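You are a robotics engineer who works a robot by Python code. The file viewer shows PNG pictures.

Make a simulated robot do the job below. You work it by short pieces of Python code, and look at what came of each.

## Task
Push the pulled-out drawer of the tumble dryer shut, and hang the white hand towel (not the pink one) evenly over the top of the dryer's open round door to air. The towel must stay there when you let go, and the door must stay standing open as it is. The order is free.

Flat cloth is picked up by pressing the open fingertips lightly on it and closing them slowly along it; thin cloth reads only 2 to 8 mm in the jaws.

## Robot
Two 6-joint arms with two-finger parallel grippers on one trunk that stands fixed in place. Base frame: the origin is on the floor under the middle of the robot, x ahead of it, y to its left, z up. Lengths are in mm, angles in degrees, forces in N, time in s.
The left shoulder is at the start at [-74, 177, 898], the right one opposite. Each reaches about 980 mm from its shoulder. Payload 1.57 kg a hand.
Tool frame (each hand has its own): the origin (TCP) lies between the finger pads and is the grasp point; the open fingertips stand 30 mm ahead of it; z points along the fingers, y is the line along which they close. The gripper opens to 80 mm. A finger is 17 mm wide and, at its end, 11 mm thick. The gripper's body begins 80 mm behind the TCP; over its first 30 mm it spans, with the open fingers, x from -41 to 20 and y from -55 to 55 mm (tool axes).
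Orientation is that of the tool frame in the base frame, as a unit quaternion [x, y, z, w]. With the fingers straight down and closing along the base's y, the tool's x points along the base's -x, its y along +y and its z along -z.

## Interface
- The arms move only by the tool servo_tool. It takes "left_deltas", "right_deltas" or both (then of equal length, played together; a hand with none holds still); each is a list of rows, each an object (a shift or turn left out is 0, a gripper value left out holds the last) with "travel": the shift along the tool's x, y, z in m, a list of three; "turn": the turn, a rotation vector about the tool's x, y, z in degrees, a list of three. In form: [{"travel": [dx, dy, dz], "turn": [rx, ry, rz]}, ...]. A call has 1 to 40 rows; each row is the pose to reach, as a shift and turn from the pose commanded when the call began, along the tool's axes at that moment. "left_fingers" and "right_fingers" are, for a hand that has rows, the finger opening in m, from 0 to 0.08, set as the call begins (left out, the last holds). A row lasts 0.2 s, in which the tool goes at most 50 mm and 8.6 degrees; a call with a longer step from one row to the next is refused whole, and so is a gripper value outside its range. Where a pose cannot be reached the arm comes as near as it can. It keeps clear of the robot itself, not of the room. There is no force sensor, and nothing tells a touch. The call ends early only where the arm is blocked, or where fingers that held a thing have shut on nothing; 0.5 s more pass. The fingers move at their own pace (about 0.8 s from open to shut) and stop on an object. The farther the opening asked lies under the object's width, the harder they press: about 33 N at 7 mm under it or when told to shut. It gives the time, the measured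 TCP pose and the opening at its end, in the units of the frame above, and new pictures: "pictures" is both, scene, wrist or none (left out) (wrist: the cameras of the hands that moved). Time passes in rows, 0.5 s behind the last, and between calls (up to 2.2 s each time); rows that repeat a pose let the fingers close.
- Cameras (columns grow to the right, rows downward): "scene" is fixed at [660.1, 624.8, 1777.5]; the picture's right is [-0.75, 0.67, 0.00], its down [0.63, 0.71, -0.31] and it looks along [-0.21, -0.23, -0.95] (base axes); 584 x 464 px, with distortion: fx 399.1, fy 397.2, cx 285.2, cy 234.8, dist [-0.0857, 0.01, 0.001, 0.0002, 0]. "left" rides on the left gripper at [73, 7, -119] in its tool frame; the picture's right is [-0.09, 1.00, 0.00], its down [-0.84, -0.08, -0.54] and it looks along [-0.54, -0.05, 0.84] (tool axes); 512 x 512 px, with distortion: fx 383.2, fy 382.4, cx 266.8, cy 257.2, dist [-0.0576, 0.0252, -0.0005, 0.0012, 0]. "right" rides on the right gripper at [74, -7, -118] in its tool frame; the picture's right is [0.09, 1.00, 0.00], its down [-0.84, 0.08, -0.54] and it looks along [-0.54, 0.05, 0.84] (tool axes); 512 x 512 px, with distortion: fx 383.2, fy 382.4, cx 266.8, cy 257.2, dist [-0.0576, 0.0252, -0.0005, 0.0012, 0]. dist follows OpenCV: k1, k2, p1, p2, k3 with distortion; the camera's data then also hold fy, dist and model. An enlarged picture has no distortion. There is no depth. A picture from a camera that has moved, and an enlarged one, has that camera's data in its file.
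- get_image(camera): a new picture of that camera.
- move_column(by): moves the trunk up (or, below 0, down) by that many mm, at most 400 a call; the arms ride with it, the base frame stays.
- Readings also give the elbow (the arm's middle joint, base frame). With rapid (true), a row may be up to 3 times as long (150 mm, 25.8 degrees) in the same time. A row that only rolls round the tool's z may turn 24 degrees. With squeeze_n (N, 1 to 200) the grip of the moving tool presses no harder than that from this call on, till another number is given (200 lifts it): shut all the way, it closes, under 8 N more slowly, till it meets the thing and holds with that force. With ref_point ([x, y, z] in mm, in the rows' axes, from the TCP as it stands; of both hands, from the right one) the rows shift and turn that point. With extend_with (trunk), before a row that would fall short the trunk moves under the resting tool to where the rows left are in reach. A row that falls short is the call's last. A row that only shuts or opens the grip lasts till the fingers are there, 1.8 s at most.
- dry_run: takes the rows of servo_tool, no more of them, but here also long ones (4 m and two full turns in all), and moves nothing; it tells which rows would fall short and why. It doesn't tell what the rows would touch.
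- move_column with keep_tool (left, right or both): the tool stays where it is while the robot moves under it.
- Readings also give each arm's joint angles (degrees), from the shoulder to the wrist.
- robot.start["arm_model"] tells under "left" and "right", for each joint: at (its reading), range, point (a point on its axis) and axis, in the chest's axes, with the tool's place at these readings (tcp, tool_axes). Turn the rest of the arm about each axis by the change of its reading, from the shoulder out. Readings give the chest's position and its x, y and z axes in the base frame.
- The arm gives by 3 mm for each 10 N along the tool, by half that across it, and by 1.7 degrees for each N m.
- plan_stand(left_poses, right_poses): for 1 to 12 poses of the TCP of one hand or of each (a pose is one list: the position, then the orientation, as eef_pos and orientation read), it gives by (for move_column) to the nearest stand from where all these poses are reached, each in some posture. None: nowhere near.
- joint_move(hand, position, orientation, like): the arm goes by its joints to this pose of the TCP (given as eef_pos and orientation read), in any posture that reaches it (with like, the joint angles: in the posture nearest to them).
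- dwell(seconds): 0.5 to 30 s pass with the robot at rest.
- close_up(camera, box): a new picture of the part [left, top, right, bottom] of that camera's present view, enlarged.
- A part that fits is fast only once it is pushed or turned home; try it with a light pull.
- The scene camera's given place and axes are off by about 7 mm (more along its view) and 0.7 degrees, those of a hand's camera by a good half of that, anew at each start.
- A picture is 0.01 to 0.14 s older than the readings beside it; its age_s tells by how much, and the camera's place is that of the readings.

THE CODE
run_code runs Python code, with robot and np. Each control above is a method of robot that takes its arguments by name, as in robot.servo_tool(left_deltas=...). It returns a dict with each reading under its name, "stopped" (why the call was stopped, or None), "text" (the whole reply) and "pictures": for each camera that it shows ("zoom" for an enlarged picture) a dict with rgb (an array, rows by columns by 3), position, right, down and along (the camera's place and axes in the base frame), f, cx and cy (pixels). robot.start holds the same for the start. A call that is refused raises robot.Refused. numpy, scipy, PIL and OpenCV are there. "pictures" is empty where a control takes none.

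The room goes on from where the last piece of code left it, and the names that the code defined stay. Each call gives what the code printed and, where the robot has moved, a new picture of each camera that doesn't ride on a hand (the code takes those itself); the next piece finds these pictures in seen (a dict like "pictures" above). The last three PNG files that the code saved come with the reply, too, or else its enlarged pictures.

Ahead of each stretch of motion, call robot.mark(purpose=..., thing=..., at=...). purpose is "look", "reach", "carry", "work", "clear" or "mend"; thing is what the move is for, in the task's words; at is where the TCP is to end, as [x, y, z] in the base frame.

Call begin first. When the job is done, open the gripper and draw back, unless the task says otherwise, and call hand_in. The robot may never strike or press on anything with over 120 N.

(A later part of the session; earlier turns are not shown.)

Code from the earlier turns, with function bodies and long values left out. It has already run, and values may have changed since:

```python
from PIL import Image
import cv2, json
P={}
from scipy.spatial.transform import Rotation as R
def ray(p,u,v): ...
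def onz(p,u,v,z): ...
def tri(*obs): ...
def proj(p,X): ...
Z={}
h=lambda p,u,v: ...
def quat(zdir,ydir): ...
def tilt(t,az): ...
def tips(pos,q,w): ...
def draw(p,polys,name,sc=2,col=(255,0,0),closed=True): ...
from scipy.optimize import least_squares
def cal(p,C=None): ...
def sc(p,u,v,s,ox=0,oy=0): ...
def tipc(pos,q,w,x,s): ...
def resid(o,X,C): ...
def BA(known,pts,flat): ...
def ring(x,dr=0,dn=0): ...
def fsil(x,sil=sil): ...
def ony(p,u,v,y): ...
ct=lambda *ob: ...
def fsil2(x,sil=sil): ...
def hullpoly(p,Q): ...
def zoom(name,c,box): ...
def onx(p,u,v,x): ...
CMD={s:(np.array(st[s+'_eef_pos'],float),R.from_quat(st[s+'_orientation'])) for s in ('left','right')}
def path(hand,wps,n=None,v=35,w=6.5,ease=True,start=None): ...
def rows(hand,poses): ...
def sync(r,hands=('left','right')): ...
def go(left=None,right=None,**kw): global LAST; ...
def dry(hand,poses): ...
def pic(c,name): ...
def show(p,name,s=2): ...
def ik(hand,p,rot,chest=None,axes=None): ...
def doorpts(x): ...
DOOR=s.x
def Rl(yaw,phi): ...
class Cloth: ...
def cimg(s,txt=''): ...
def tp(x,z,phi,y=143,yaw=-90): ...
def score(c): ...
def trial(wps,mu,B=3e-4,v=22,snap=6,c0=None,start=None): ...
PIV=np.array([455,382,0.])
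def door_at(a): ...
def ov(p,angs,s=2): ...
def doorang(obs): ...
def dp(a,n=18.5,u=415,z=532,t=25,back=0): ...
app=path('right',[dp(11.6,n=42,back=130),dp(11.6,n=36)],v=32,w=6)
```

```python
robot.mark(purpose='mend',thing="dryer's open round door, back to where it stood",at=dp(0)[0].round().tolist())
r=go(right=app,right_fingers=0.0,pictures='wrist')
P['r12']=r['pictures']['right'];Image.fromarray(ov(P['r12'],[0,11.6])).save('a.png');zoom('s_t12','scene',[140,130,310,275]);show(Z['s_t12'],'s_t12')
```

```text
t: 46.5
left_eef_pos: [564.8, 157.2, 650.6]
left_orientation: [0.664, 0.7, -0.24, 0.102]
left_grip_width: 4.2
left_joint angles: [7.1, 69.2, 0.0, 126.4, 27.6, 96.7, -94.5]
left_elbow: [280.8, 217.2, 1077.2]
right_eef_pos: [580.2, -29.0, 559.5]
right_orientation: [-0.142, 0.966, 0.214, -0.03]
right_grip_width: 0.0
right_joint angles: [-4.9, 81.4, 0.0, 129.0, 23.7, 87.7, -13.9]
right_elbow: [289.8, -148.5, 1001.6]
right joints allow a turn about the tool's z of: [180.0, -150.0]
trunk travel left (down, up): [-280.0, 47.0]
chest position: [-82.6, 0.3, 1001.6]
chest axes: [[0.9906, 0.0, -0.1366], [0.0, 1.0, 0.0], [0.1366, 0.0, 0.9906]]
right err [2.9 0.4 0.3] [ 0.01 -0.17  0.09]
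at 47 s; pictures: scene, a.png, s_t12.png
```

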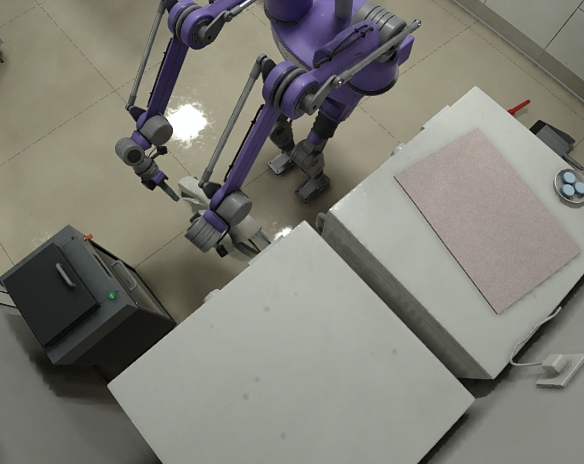

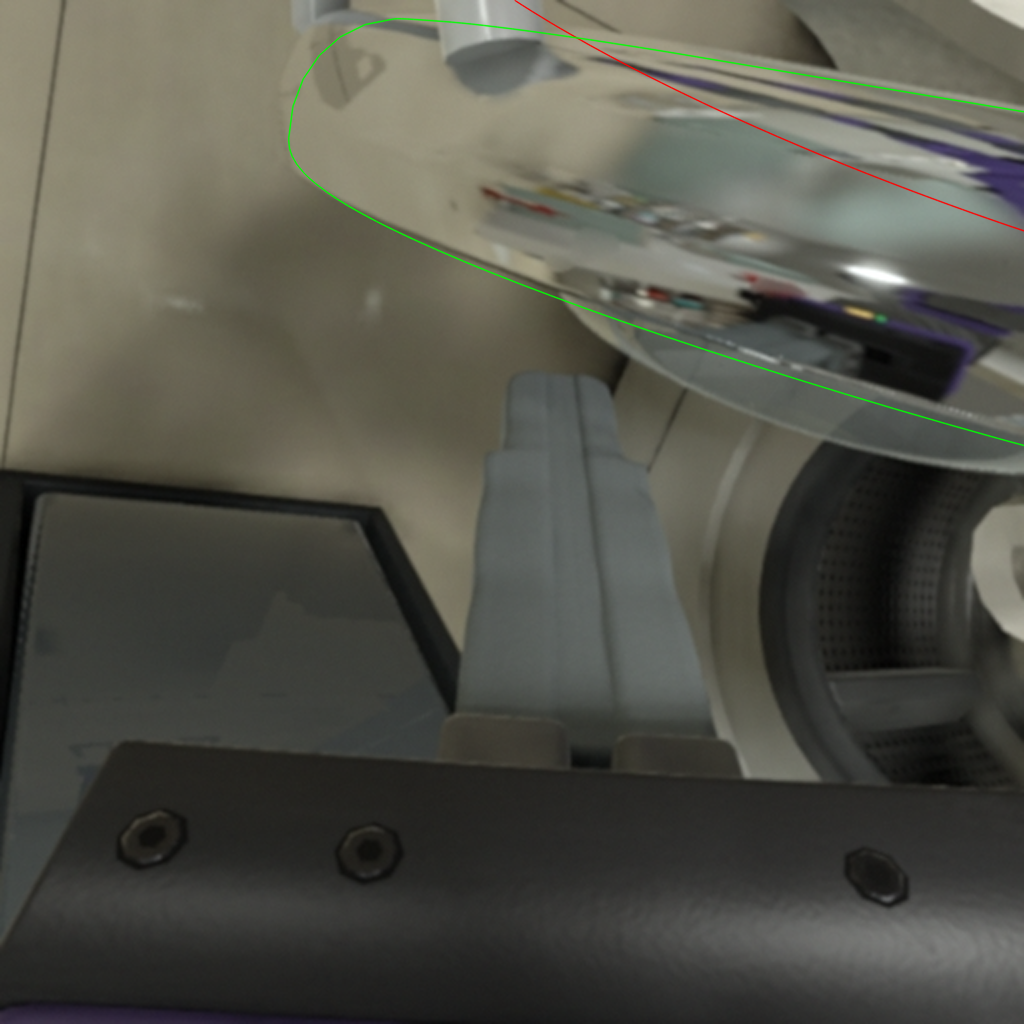

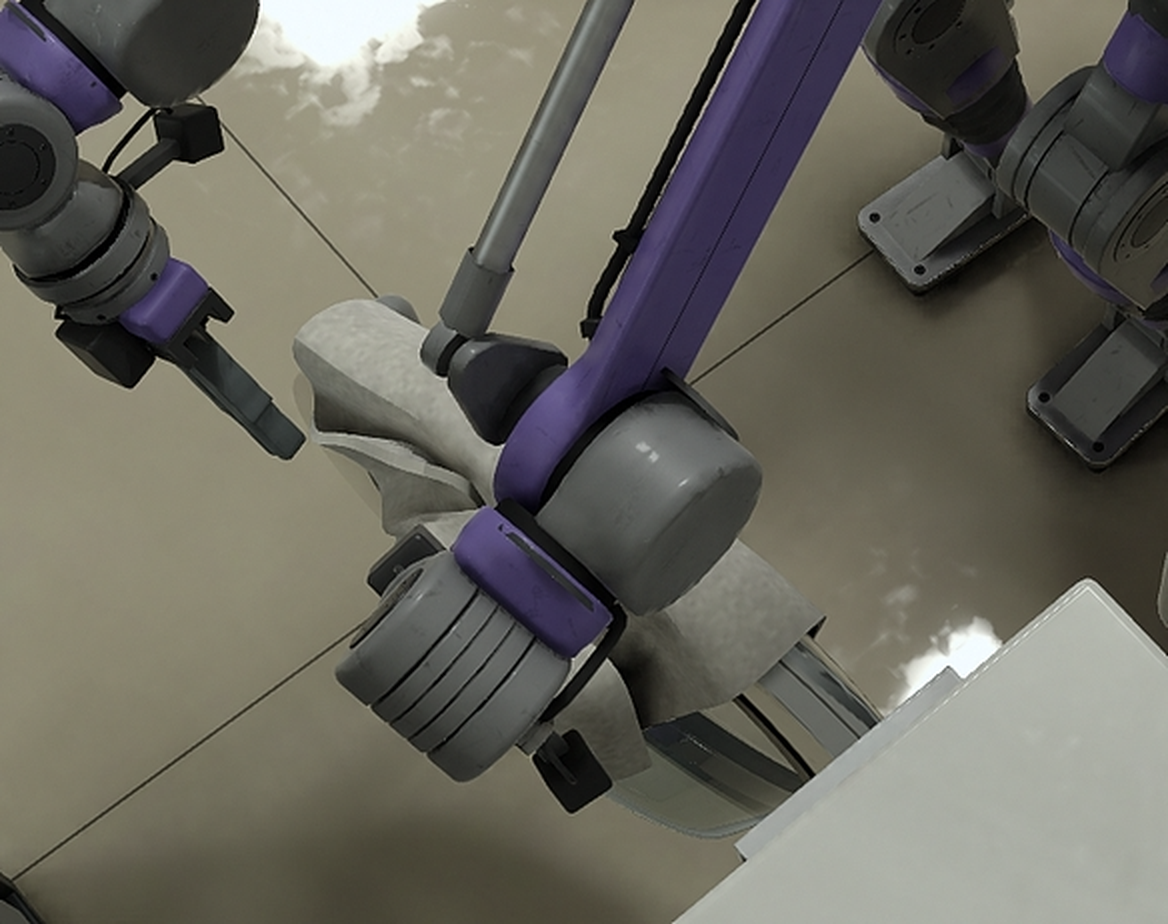

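```python
pr=[dp(11.6,n=29),dp(11.6,n=21)]+[dp(a) for a in (11.2,10.4,9.4,8.3,7.2,6.1,5.0,3.9,2.9,2.0,1.2,0.6,0.2,0.0)]
r=go(right=pr,pictures='wrist')
P['r13']=r['pictures']['right'];Image.fromarray(ov(P['r13'],[0])).save('a.png');zoom('s_t13','scene',[170,140,310,275]);Image.fromarray(ov(Z['s_t13'],[0])).save('s_t13.png');show(pic('left','l13'),'l13')
```

```text
t: 50.0
left_eef_pos: [564.7, 157.1, 650.4]
left_orientation: [0.664, 0.7, -0.24, 0.102]
left_grip_width: 4.2
left_joint angles: [7.1, 69.2, 0.0, 126.4, 27.6, 96.7, -94.5]
left_elbow: [282.2, 217.6, 1072.8]
right_eef_pos: [476.6, -46.3, 558.4]
right_orientation: [-0.047, 0.975, 0.218, -0.008]
right_grip_width: 0.0
right_joint angles: [-3.7, 70.0, 0.0, 153.1, 24.9, 83.5, -5.0]
right_elbow: [281.1, -156.0, 1073.3]
right joints allow a turn about the tool's z of: [170.0, -160.0]
trunk travel left (down, up): [-280.0, 47.0]
chest position: [-82.6, 0.3, 1001.6]
chest axes: [[0.9906, 0.0, -0.1366], [0.0, 1.0, 0.0], [0.1366, 0.0, 0.9906]]
right err [ 2.  -0.7 -0.8] [ 0.22 -0.26  0.46]
at 51 s; pictures: scene, a.png, s_t13.png, l13.png
```

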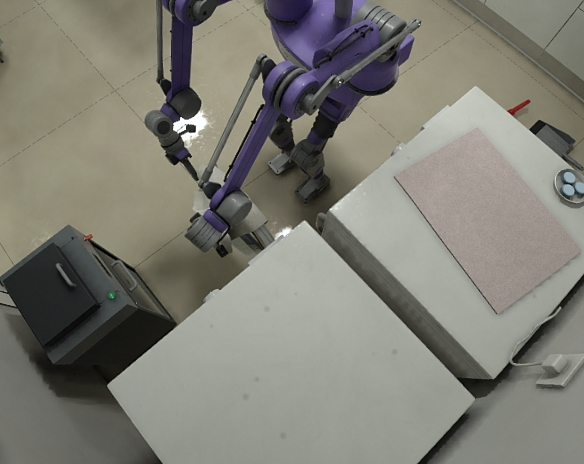

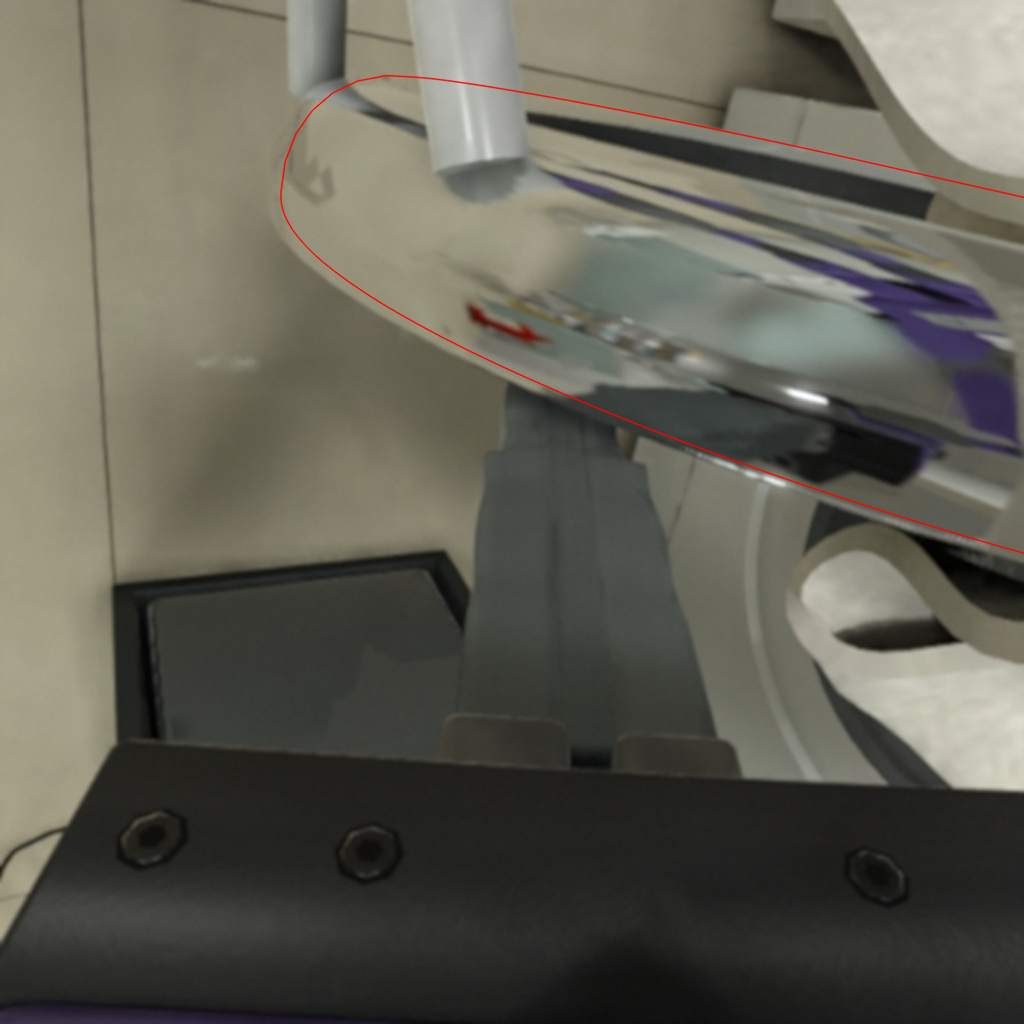

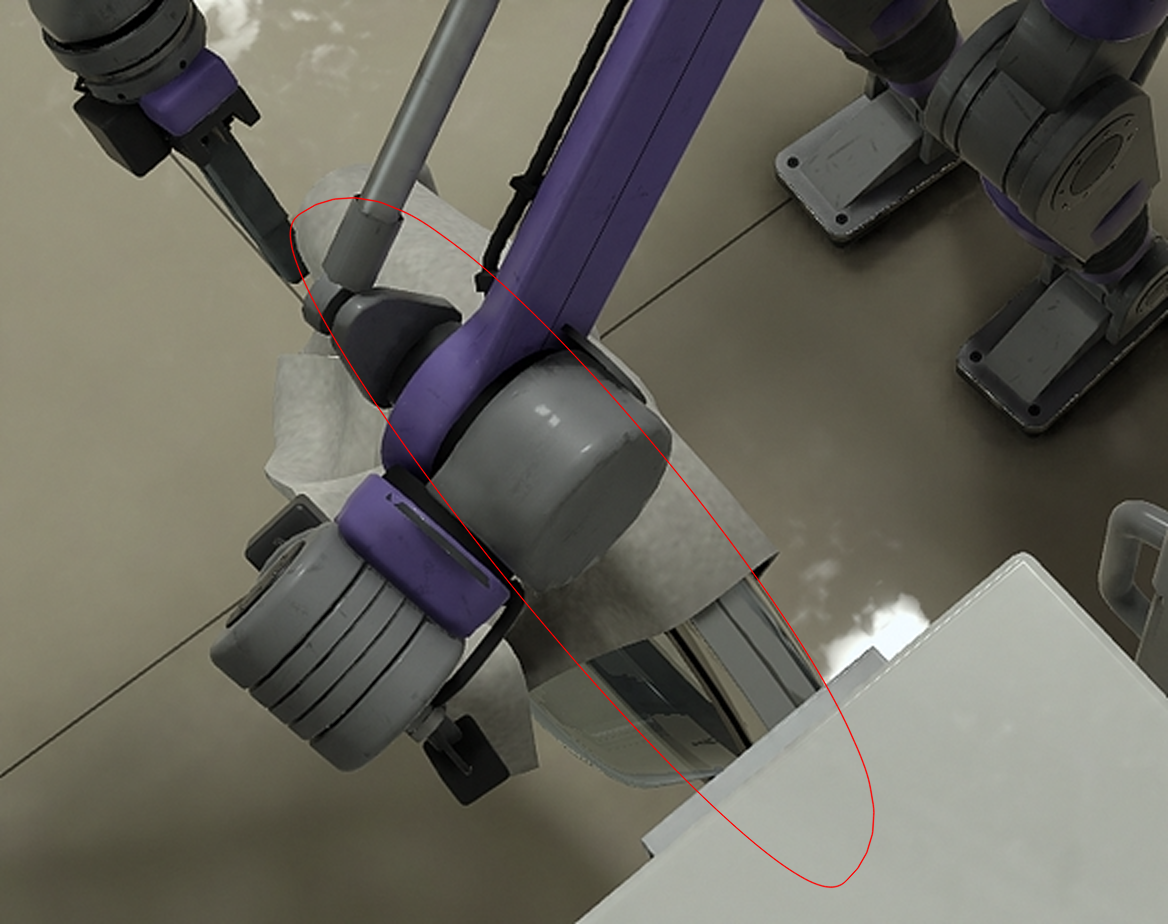

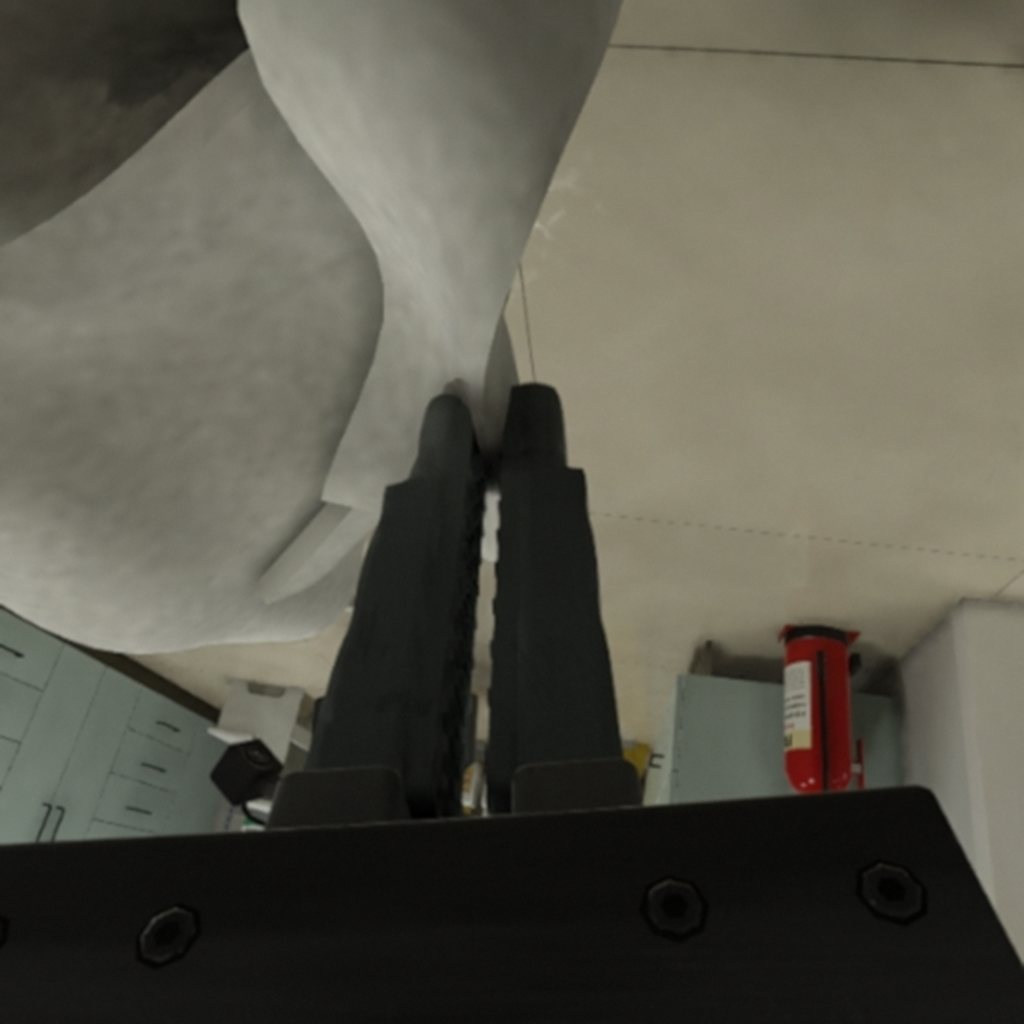

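```python
robot.mark(purpose='clear',thing='white hand towel',at=[600,170,700])
pl=[tp(x,z,-12,144) for x,z in [(561,623),(569,621),(580,620),(590,620),(596,622)]]
print(ik('left',*pl[-1]))
r=go(left=pl,left_fingers=0.08,pictures='wrist')
P['l14']=r['pictures']['left'];show(P['l14'],'l14');show(pic('right','r14'),'r14');zoom('s_t14','scene',[170,140,310,275]);show(Z['s_t14'],'s_t14')
```

```text
[  6.8  76.2 117.2  27.5  96.8 -94.1 618.3]
t: 52.4
left_eef_pos: [602.6, 157.4, 649.1]
left_orientation: [0.666, 0.7, -0.24, 0.096]
left_grip_width: 79.8
left_joint angles: [6.7, 76.3, 0.0, 117.2, 27.3, 96.8, -94.0]
left_elbow: [289.4, 216.3, 1034.6]
right_eef_pos: [476.5, -46.2, 558.4]
right_orientation: [-0.042, 0.975, 0.217, -0.008]
right_grip_width: 0.0
right_joint angles: [-3.7, 69.9, 0.0, 153.3, 24.9, 83.3, -4.6]
right_elbow: [281.1, -156.0, 1073.3]
left joints allow a turn about the tool's z of: [70.0, -260.0]
trunk travel left (down, up): [-280.0, 47.0]
chest position: [-82.5, 0.3, 1001.6]
chest axes: [[0.9906, 0.0, -0.1366], [0.0, 1.0, 0.0], [0.1366, 0.0, 0.9906]]
left err [ 1.1 -0.7  1.2] [ 0.34  0.01 -0.19]
at 53 s; pictures: scene, l14.png, r14.png, s_t14.png
```

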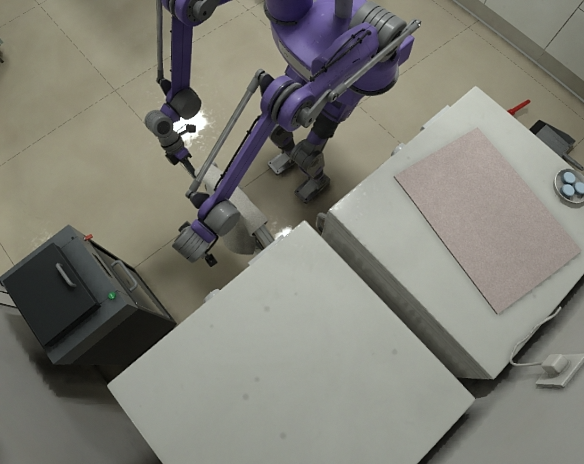

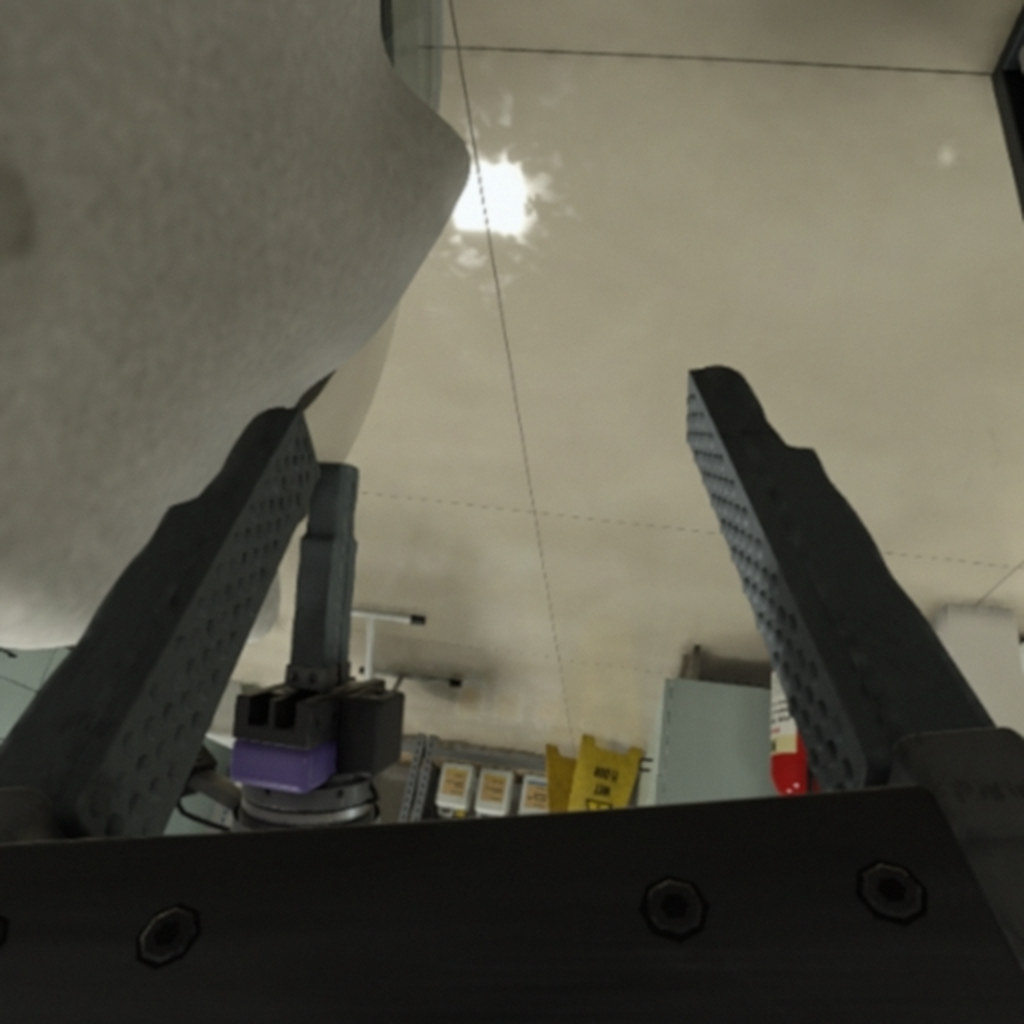

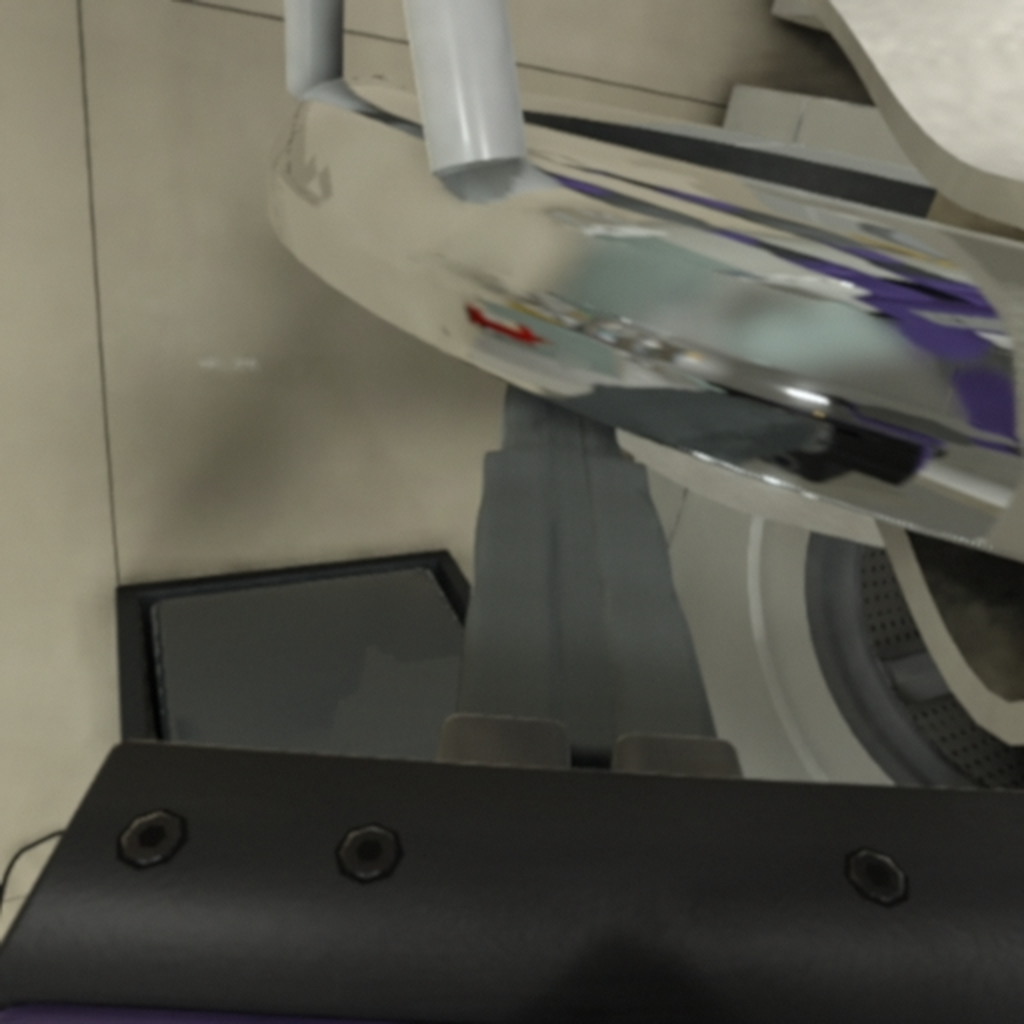

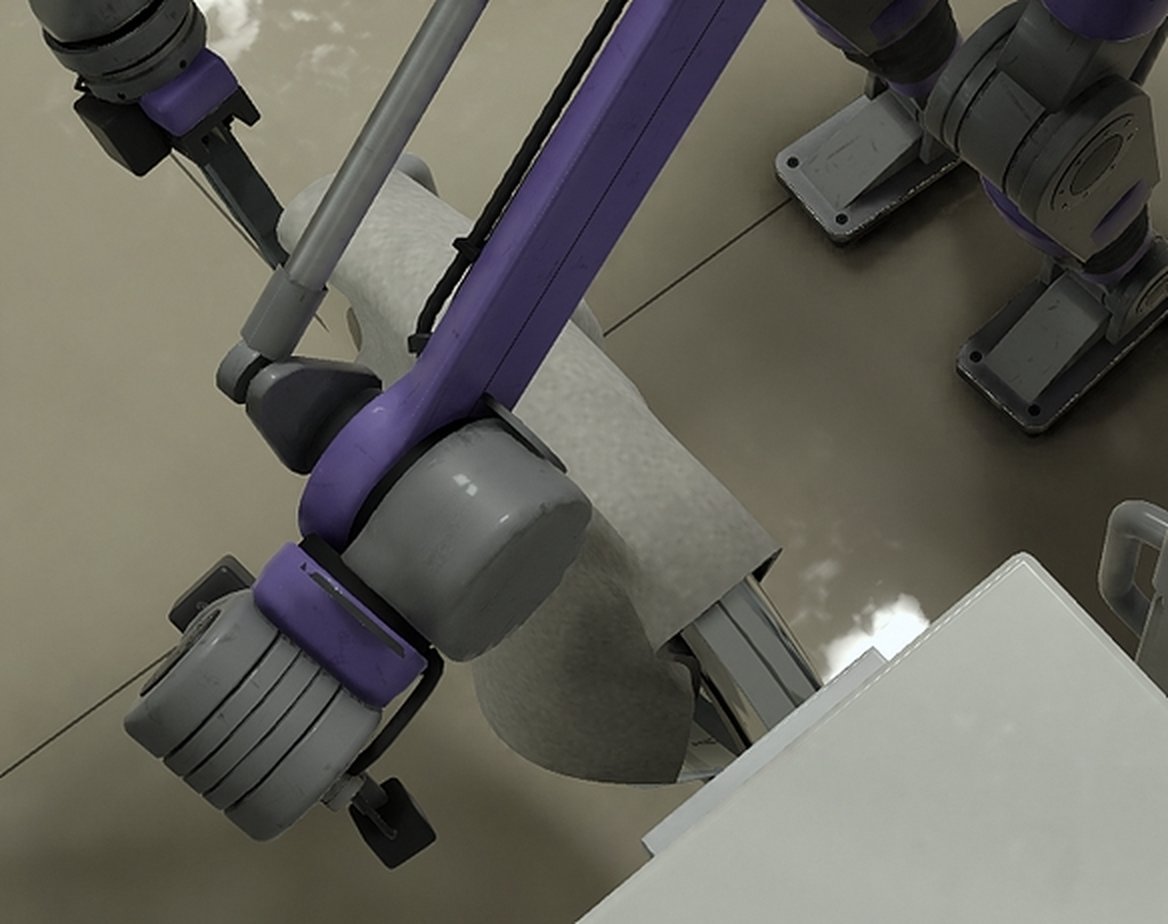

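```python
RlE=R.from_euler('z',-85,degrees=True)*quat(tilt(10,0),[0,1,0])
LE=(np.array([310,290,950.]),RlE)
RE=(np.array([497,-215,700.]),R.from_euler('z',14,degrees=True)*R.from_euler('x',52,degrees=True)*R.from_quat([0,1,0,0]))
print(ik('left',*LE),ik('right',*RE))
robot.mark(purpose='clear',thing='white hand towel and dryer door',at=LE[0].tolist())
p0,q0=CMD['left']
pl=[(p0+d,q0) for d in np.array([[2,4,12],[4,12,40],[4,22,75]])]
pr=[dp(0,n=26,back=4),dp(0,n=33,back=25),dp(0,n=37,back=60)]
r=go(left=pl,right=pr)
pl=path('left',[((540,220,840),Rl(-89,-8)),LE],n=14);pr=path('right',[RE],n=14)
r=go(left=pl,right=pr,right_fingers=0.08,pictures='wrist')
P['l15']=r['pictures']['left'];show(P['l15'],'l15');P['r15']=r['pictures']['right'];show(P['r15'],'r15');zoom('s_t15','scene',[180,145,330,295]);show(Z['s_t15'],'s_t15')
```

```text
[  24.4   -4.2  113.4   12.7   86.3 -110.5  342.8] [ 18.8  66.  133.7  47.3 110.2 -27.5 548.3]
t: 53.9
left_eef_pos: [607.3, 179.2, 723.5]
left_orientation: [0.665, 0.7, -0.24, 0.097]
left_grip_width: 79.8
left_joint angles: [8.4, 67.6, 0.0, 111.9, 27.1, 97.5, -95.6]
left_elbow: [276.6, 224.2, 1082.3]
right_eef_pos: [498.7, -72.7, 612.1]
right_orientation: [-0.042, 0.975, 0.217, -0.008]
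right_grip_width: 0.0
right_joint angles: [-1.1, 63.0, 0.0, 147.0, 25.1, 84.4, -7.0]
right_elbow: [272.8, -169.6, 1110.4]
left joints allow a turn about the tool's z of: [70.0, -260.0]
right joints allow a turn about the tool's z of: [180.0, -160.0]
trunk travel left (down, up): [-280.0, 47.0]
chest position: [-82.6, 0.3, 1001.5]
chest axes: [[0.9906, 0.0, -0.1367], [0.0, 1.0, 0.0], [0.1367, 0.0, 0.9906]]
left err [ 1.8 -0.9  0.6] [ 0.26 -0.04 -0.08]
right err [ 3.4 -1.8 -1.5] [ 0.1  -0.14 -0.1 ]
t: 57.1
left_eef_pos: [312.5, 287.9, 948.8]
left_orientation: [0.671, 0.736, -0.06, 0.065]
left_grip_width: 79.8
left_joint angles: [24.4, -4.1, 0.0, 113.7, 12.8, 86.4, -110.3]
left_elbow: [-29.9, 166.5, 1343.0]
right_eef_pos: [498.8, -217.1, 700.0]
right_orientation: [-0.112, 0.891, 0.437, -0.054]
right_grip_width: 80.3
right_joint angles: [18.8, 66.7, 0.0, 133.5, 47.5, 110.4, -27.7]
right_elbow: [261.5, -279.2, 1094.0]
left joints allow a turn about the tool's z of: [60.0, -280.0]
right joints allow a turn about the tool's z of: [200.0, -140.0]
trunk travel left (down, up): [-280.0, 47.0]
chest position: [-82.9, 0.2, 1001.5]
chest axes: [[0.9907, 0.0001, -0.1363], [0.0, 1.0, 0.0001], [0.1363, -0.0001, 0.9907]]
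left err [ 2.5 -2.1 -1.2] [-0.16  0.05  0.28]
right err [ 1.8 -2.1  0. ] [ 0.26 -0.03  0.28]
at 57 s; pictures: scene, l15.png, r15.png, s_t15.png
```

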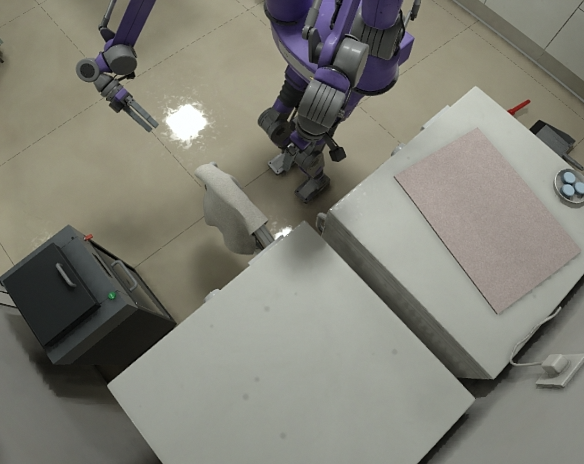

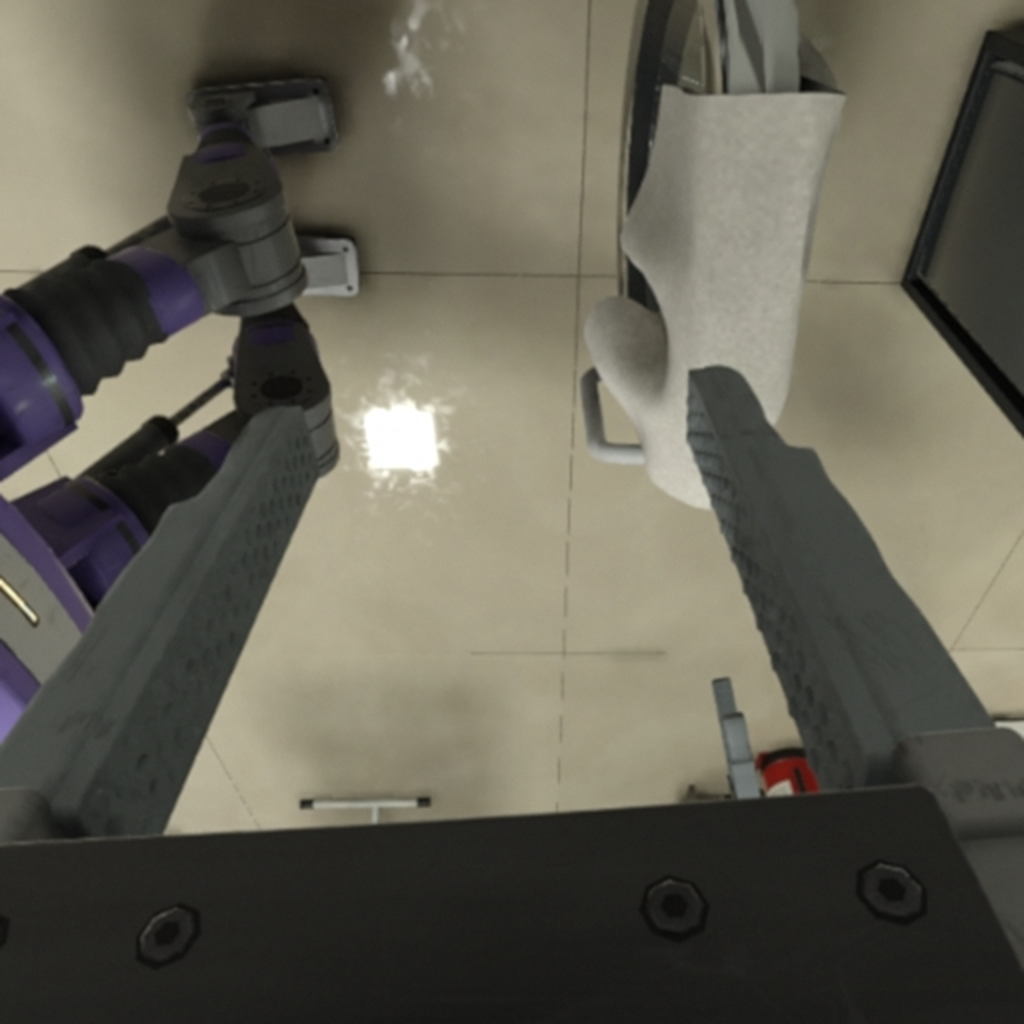

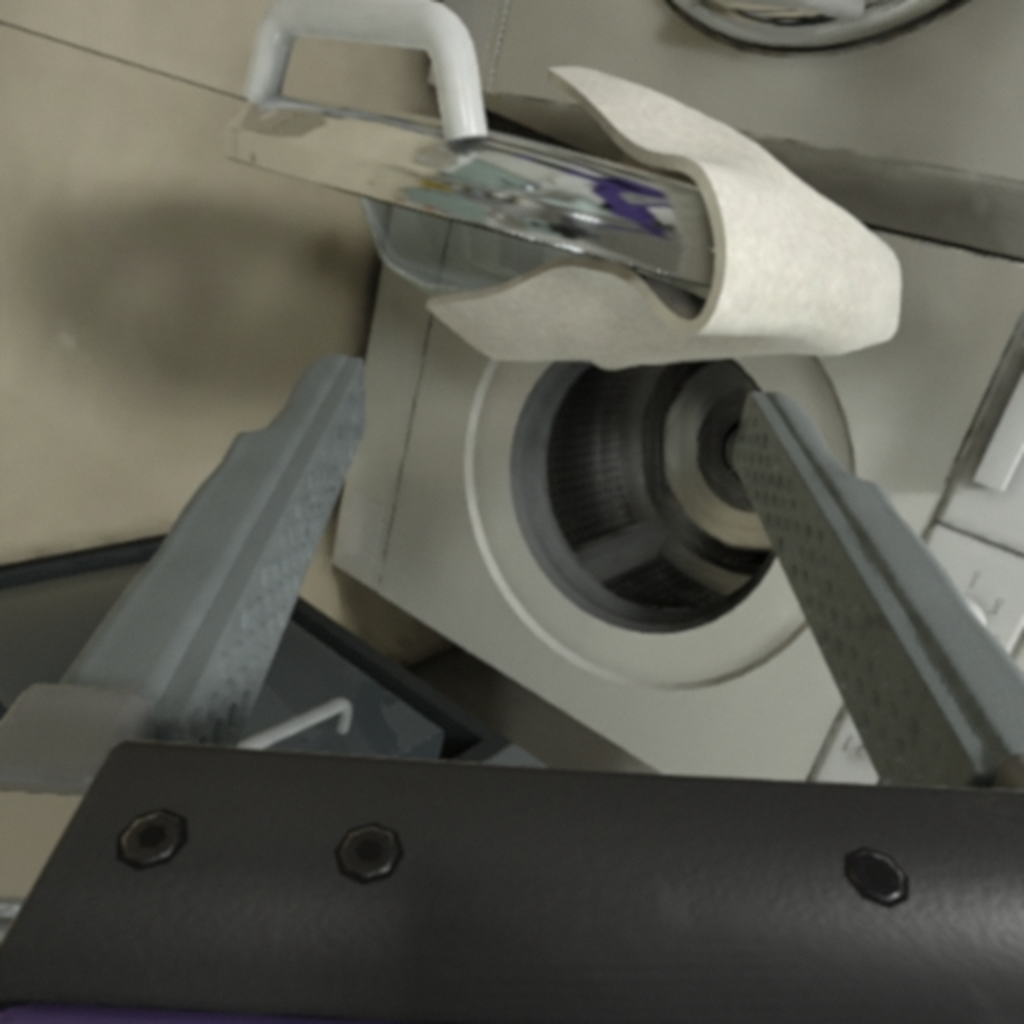

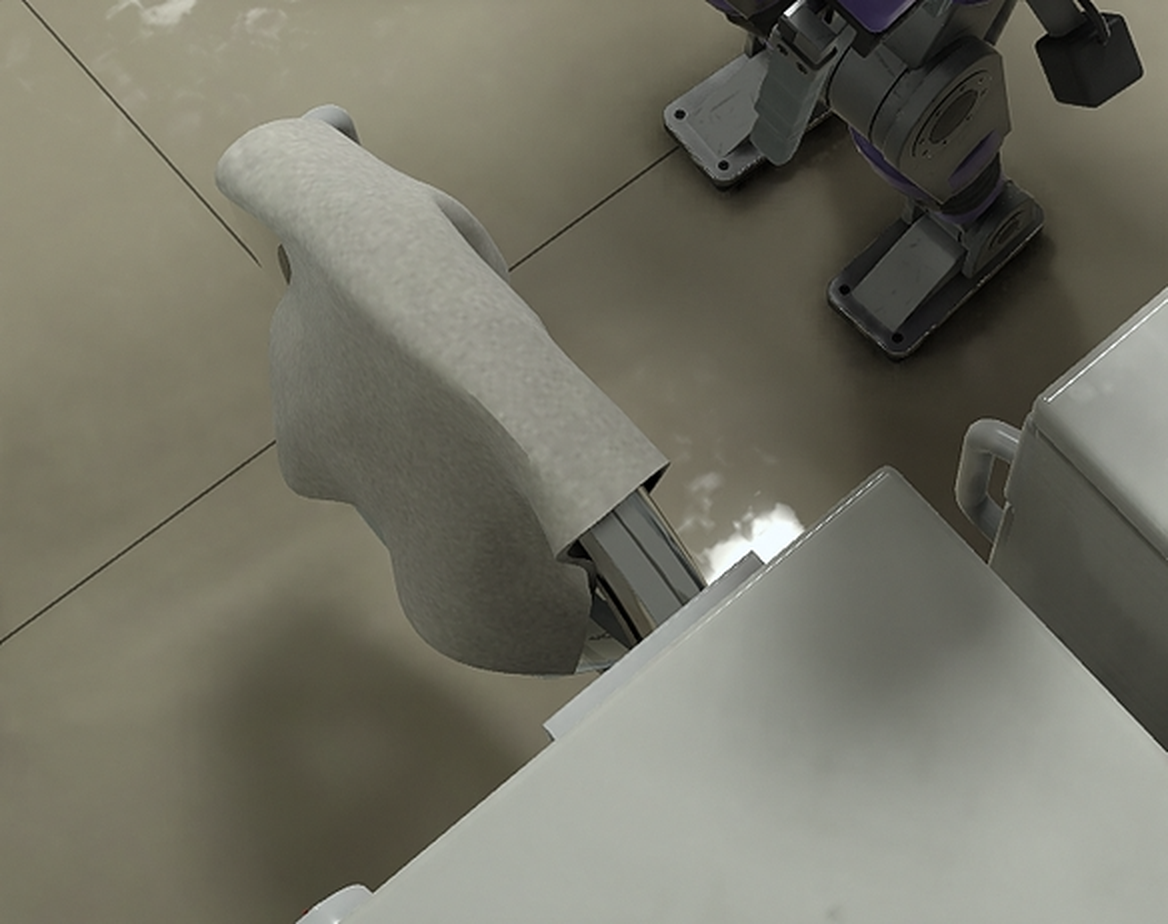

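```python
zoom('r15b','right',[190,0,460,220]);zoom('l15b','left',[270,20,440,270]);
for nm,(u,v) in {'near':(550,70),'far':(428,305),'far2':(490,359),'far3':(605,368)}.items():
    print(nm,[ony(P['r15'],u/2,v/2,y) for y in (0,30,60,100,200)])
print('near -y',ct(h(P['r15'],550,70),h(P['l15'],585,335)))
print('l near bulge',[onz(cal(P['l15']),600/2,300/2,z).round() for z in (460,490,520)])
print('l near bulge2',[onz(cal(P['l15']),621/2,240/2,z).round() for z in (460,490,520)])
print('l near +y',[onz(cal(P['l15']),663/2,85/2,z).round() for z in (460,490,520)])
print('far +y',[onz(cal(Z['s_t15']),574/2,672/2,z).round() for z in (460,490,520)])
print(doorang([h(P['r15'],u,v) for u,v in [(300,178),(450,218),(600,258),(400,108),(550,141)]]))
show(Z['r15b'],'r15b');show(Z['l15b'],'l15b')
a=Z['s_door']['rgb'];b=Z['s_t15']['rgb']
Image.fromarray(np.hstack([a[30:230,90:300],b[30:230,90:300],(a[30:230,90:300]//2+b[30:230,90:300]//2)])).resize((1890,600),Image.LANCZOS).save('cmp.png')
```

```text
near [array([387.9,   0. , 516.2]), array([381.6,  30. , 493.7]), array([375.2,  60. , 471.3]), array([366.7, 100. , 441.5]), array([345.5, 200. , 366.8])]
far [array([514.4,   0. , 469.8]), array([519.4,  30. , 443.2]), array([524.4,  60. , 416.6]), array([531.1, 100. , 381.2]), array([547.8, 200. , 292.6])]
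far2 [array([530.6,   0. , 520.3]), array([537.1,  30. , 498.3]), array([543.5,  60. , 476.2]), array([552.2, 100. , 446.8]), array([573.7, 200. , 373.4])]
far3 [array([514.4,   0. , 589. ]), array([519.4,  30. , 573.1]), array([524.4,  60. , 557.3]), array([531.1, 100. , 536.2]), array([547.8, 200. , 483.3])]
near -y (array([375.4,  48.4, 479.3]), [2.0, 2.0])
l near bulge [array([387.,  70., 460.]), array([383.,  85., 490.]), array([380., 101., 520.])]
l near bulge2 [array([401., 122., 460.]), array([396., 135., 490.]), array([392., 148., 520.])]
l near +y [array([422., 236., 460.]), array([416., 243., 490.]), array([411., 250., 520.])]
far +y [array([496., 283., 460.]), array([499., 290., 490.]), array([503., 298., 520.])]
(array([4.9]), array([-17.2, -31.4, -38.8,  43.8,  39.5]))
at 57 s; pictures: r15b.png, l15b.png, cmp.png
```

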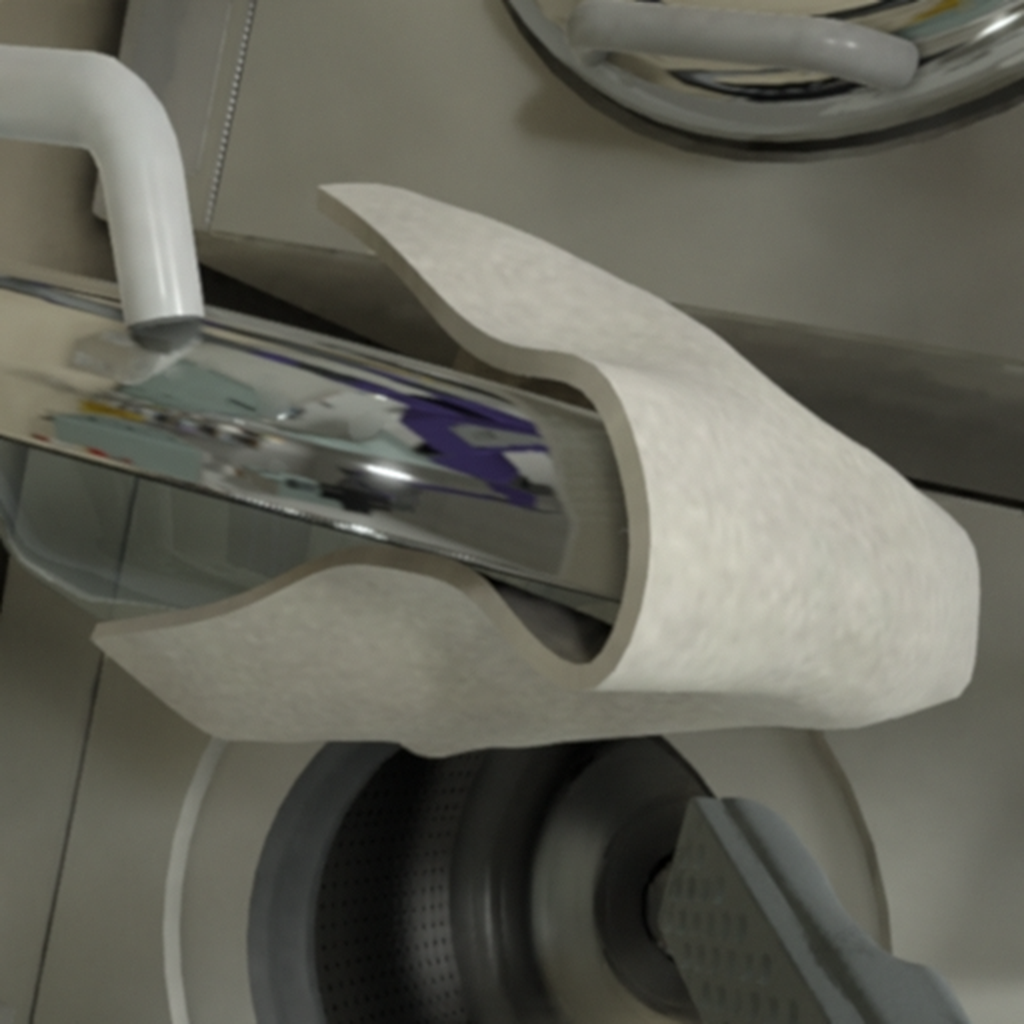

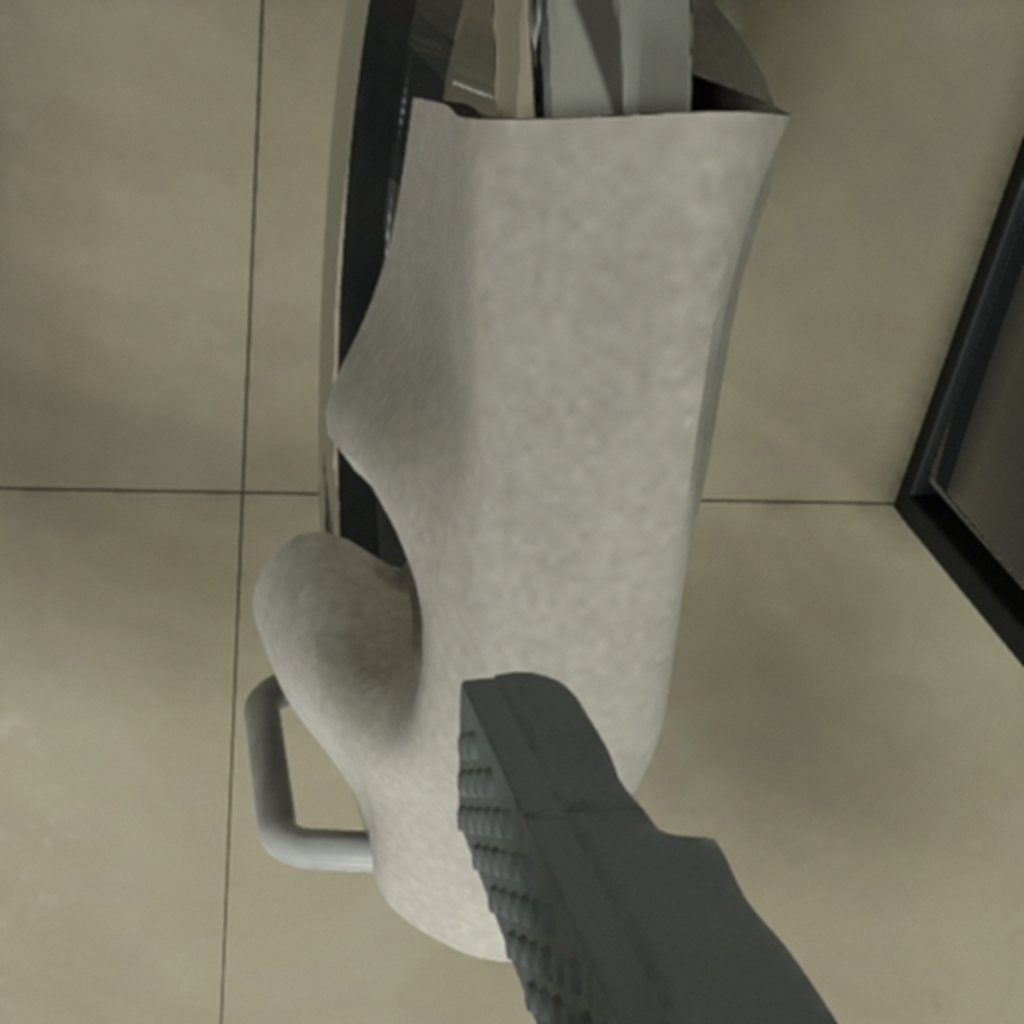

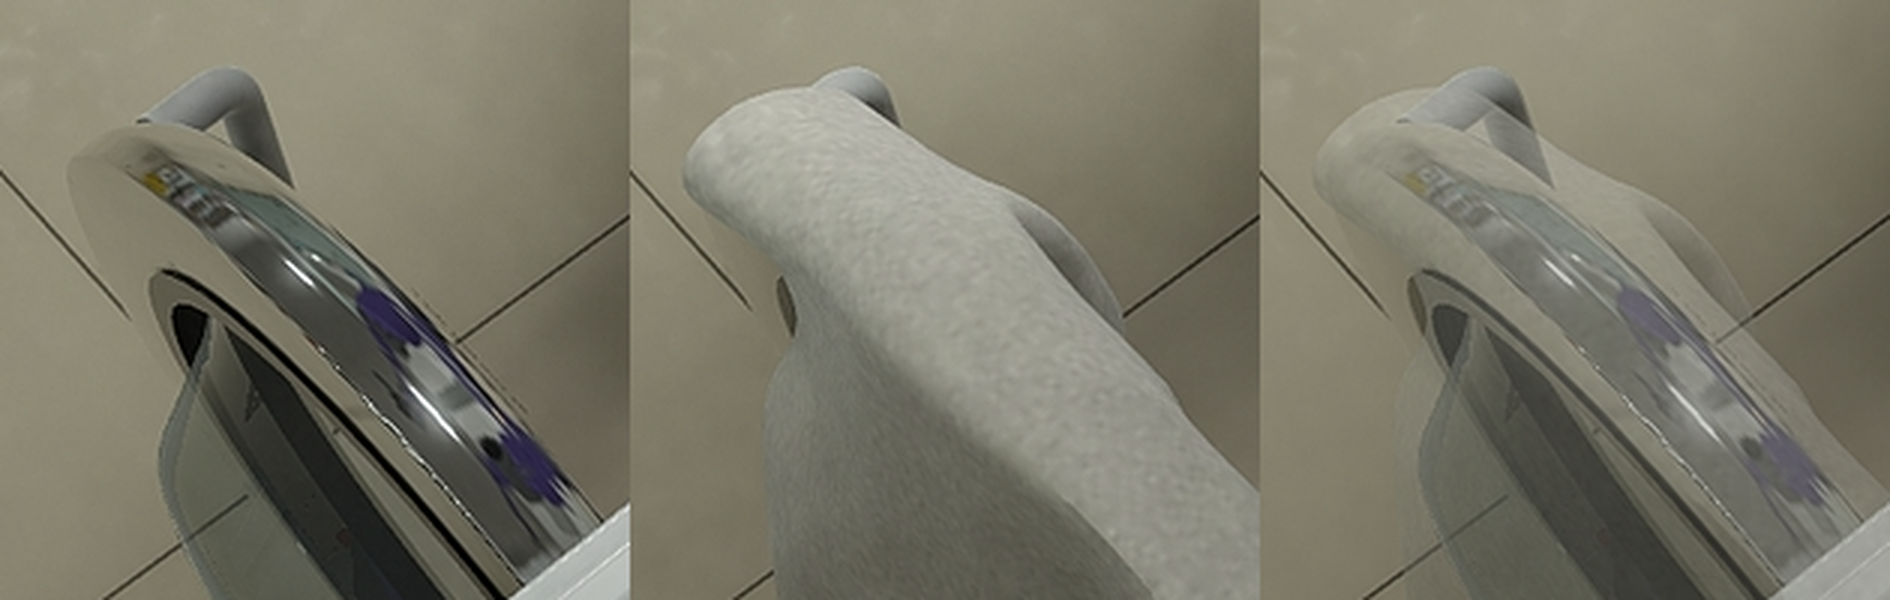

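```python
obs=[h(P['r15'],u,v) for u,v in [(300,178),(450,218),(600,258),(400,108),(550,141)]]
s=least_squares(lambda a:fsil2(door_at(a[0]),obs)[:-1],[0.3]);print('door',s.x,s.fun.round(1))
print('far -y corner',ct(h(P['l14'],335,372),h(Z['r15b'],92,636)))
print('far bulge',ct(h(P['l14'],470,160),h(Z['s_t15'],295,492),h(Z['r15b'],213,738)))
print('far +y bulge',ct(h(Z['s_t15'],425,645),h(Z['r15b'],425,757)))
print('near bulge',ct(h(Z['s_t15'],509,272),h(Z['l15b'],310,533)))
print('near corner',ct(h(Z['r15b'],320,186),h(Z['l15b'],254,595)))
print('near bulge2',ct(h(Z['s_t15'],545,330),h(Z['l15b'],327,415)))
print('+y shoulders',ct(h(Z['s_t15'],669,463),h(Z['l15b'],478,119)),ct(h(Z['s_t15'],556,556),h(Z['l15b'],788,115)))
print('-y shoulders',ct(h(Z['s_t15'],217,178),h(Z['r15b'],600,688)),ct(h(Z['s_t15'],305,117),h(Z['r15b'],605,372),h(Z['l15b'],400,915)))
print('near +y corner',[onz(cal(Z['l15b']),413/2,98/2,z).round() for z in (440,460,480,500)])
for nm,pp,y1 in [('near',[(641,520),(628,440),(600,385),(560,365),(500,358),(450,320),(385,250),(322,196)],48),('far',[(641,520),(635,600),(610,660),(580,678),(540,660),(470,585),(420,560),(350,555),(260,600),(180,622),(94,638)],25)]:
    ys=np.linspace(0,y1,len(pp));Q=np.array([ony(Z['r15b'],u/2,v/2,y) for (u,v),y in zip(pp,ys)]);print(nm,Q[0],Q[-1],np.linalg.norm(np.diff(Q,axis=0),axis=1).sum())
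```

```text
door [-0.15230608] [0.6 1.1 1.7 1.3 2. ]
far -y corner (array([493.5, -15.3, 491.8]), [19.0, 19.0])
far bulge (array([548.9,  88.4, 457.5]), [4.7, 5.0, 1.0])
far +y bulge (array([550.7, 219. , 474.2]), [1.0, 1.0])
near bulge (array([385.6, 106.6, 536.2]), [5.8, 5.8])
near corner (array([374.5,  53.5, 475. ]), [1.0, 1.0])
near bulge2 (array([390.3, 144.7, 526.1]), [7.3, 7.3])
+y shoulders (array([409.3, 271. , 621.7]), [0.5, 0.5]) (array([485.3, 273.7, 629.8]), [0.6, 0.6])
-y shoulders (array([485.1,  -1.5, 631.1]), [0.2, 0.2]) (array([421.8,  -9.2, 611.2]), [3.1, 3.8, 1.6])
near +y corner [array([425., 231., 440.]), array([421., 236., 460.]), array([418., 241., 480.]), array([414., 246., 500.])]
near [446.3   0.  627.6] [379.4  48.  481. ] 174.03104344947582
far [446.3   0.  627.6] [519.3  25.  447.4] 233.31597230276304
at 57 s; pictures: none, as the robot has not moved
```

```python
hem=np.array([(272,350),(275,430),(283,475),(297,493),(325,499),(352,504),(370,527),(388,548),(395,585),(408,622),(432,648),(470,664),(520,672),(574,673)],float)
hd=np.vstack([np.linspace(a,b,20) for a,b in zip(hem[:-1],hem[1:])])
for u,v in [(380,5),(383,45),(400,80),(435,112),(462,140),(470,162)]:
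    res=[ct(h(P['l14'],u,v),h(Z['s_t15'],*q)) for q in hd];e=np.array([x[1][0] for x in res])
    ok=[i for i in range(len(e)) if 400<res[i][0][2]<580];k=min(ok,key=lambda i:e[i]);print((u,v),hd[k].round(),res[k])
zoom('s16','scene',[195,155,290,265]);show(Z['s16'],'s16')
zoom('l16','left',[315,0,435,120]);show(Z['l16'],'l16')
zoom('r16','right',[205,120,335,200]);show(Z['r16'],'r16')
```

```text
(380, 5) [374. 531.] (array([527.9, 142.1, 458.1]), [0.1, 0.1])
(383, 45) [361. 515.] (array([527.8, 131.4, 463.2]), [0.2, 0.2])
(400, 80) [343. 502.] (array([530.4, 118.4, 461.9]), [0.0, 0.0])
(435, 112) [316. 497.] (array([539.9, 104.3, 459.1]), [0.1, 0.1])
(462, 140) [292. 486.] (array([545.5,  86.3, 449.8]), [0.0, 0.0])
(470, 162) [278. 447.] (array([532.3,  41.6, 403.1]), [0.3, 0.3])
at 57 s; pictures: s16.png, l16.png, r16.png
```

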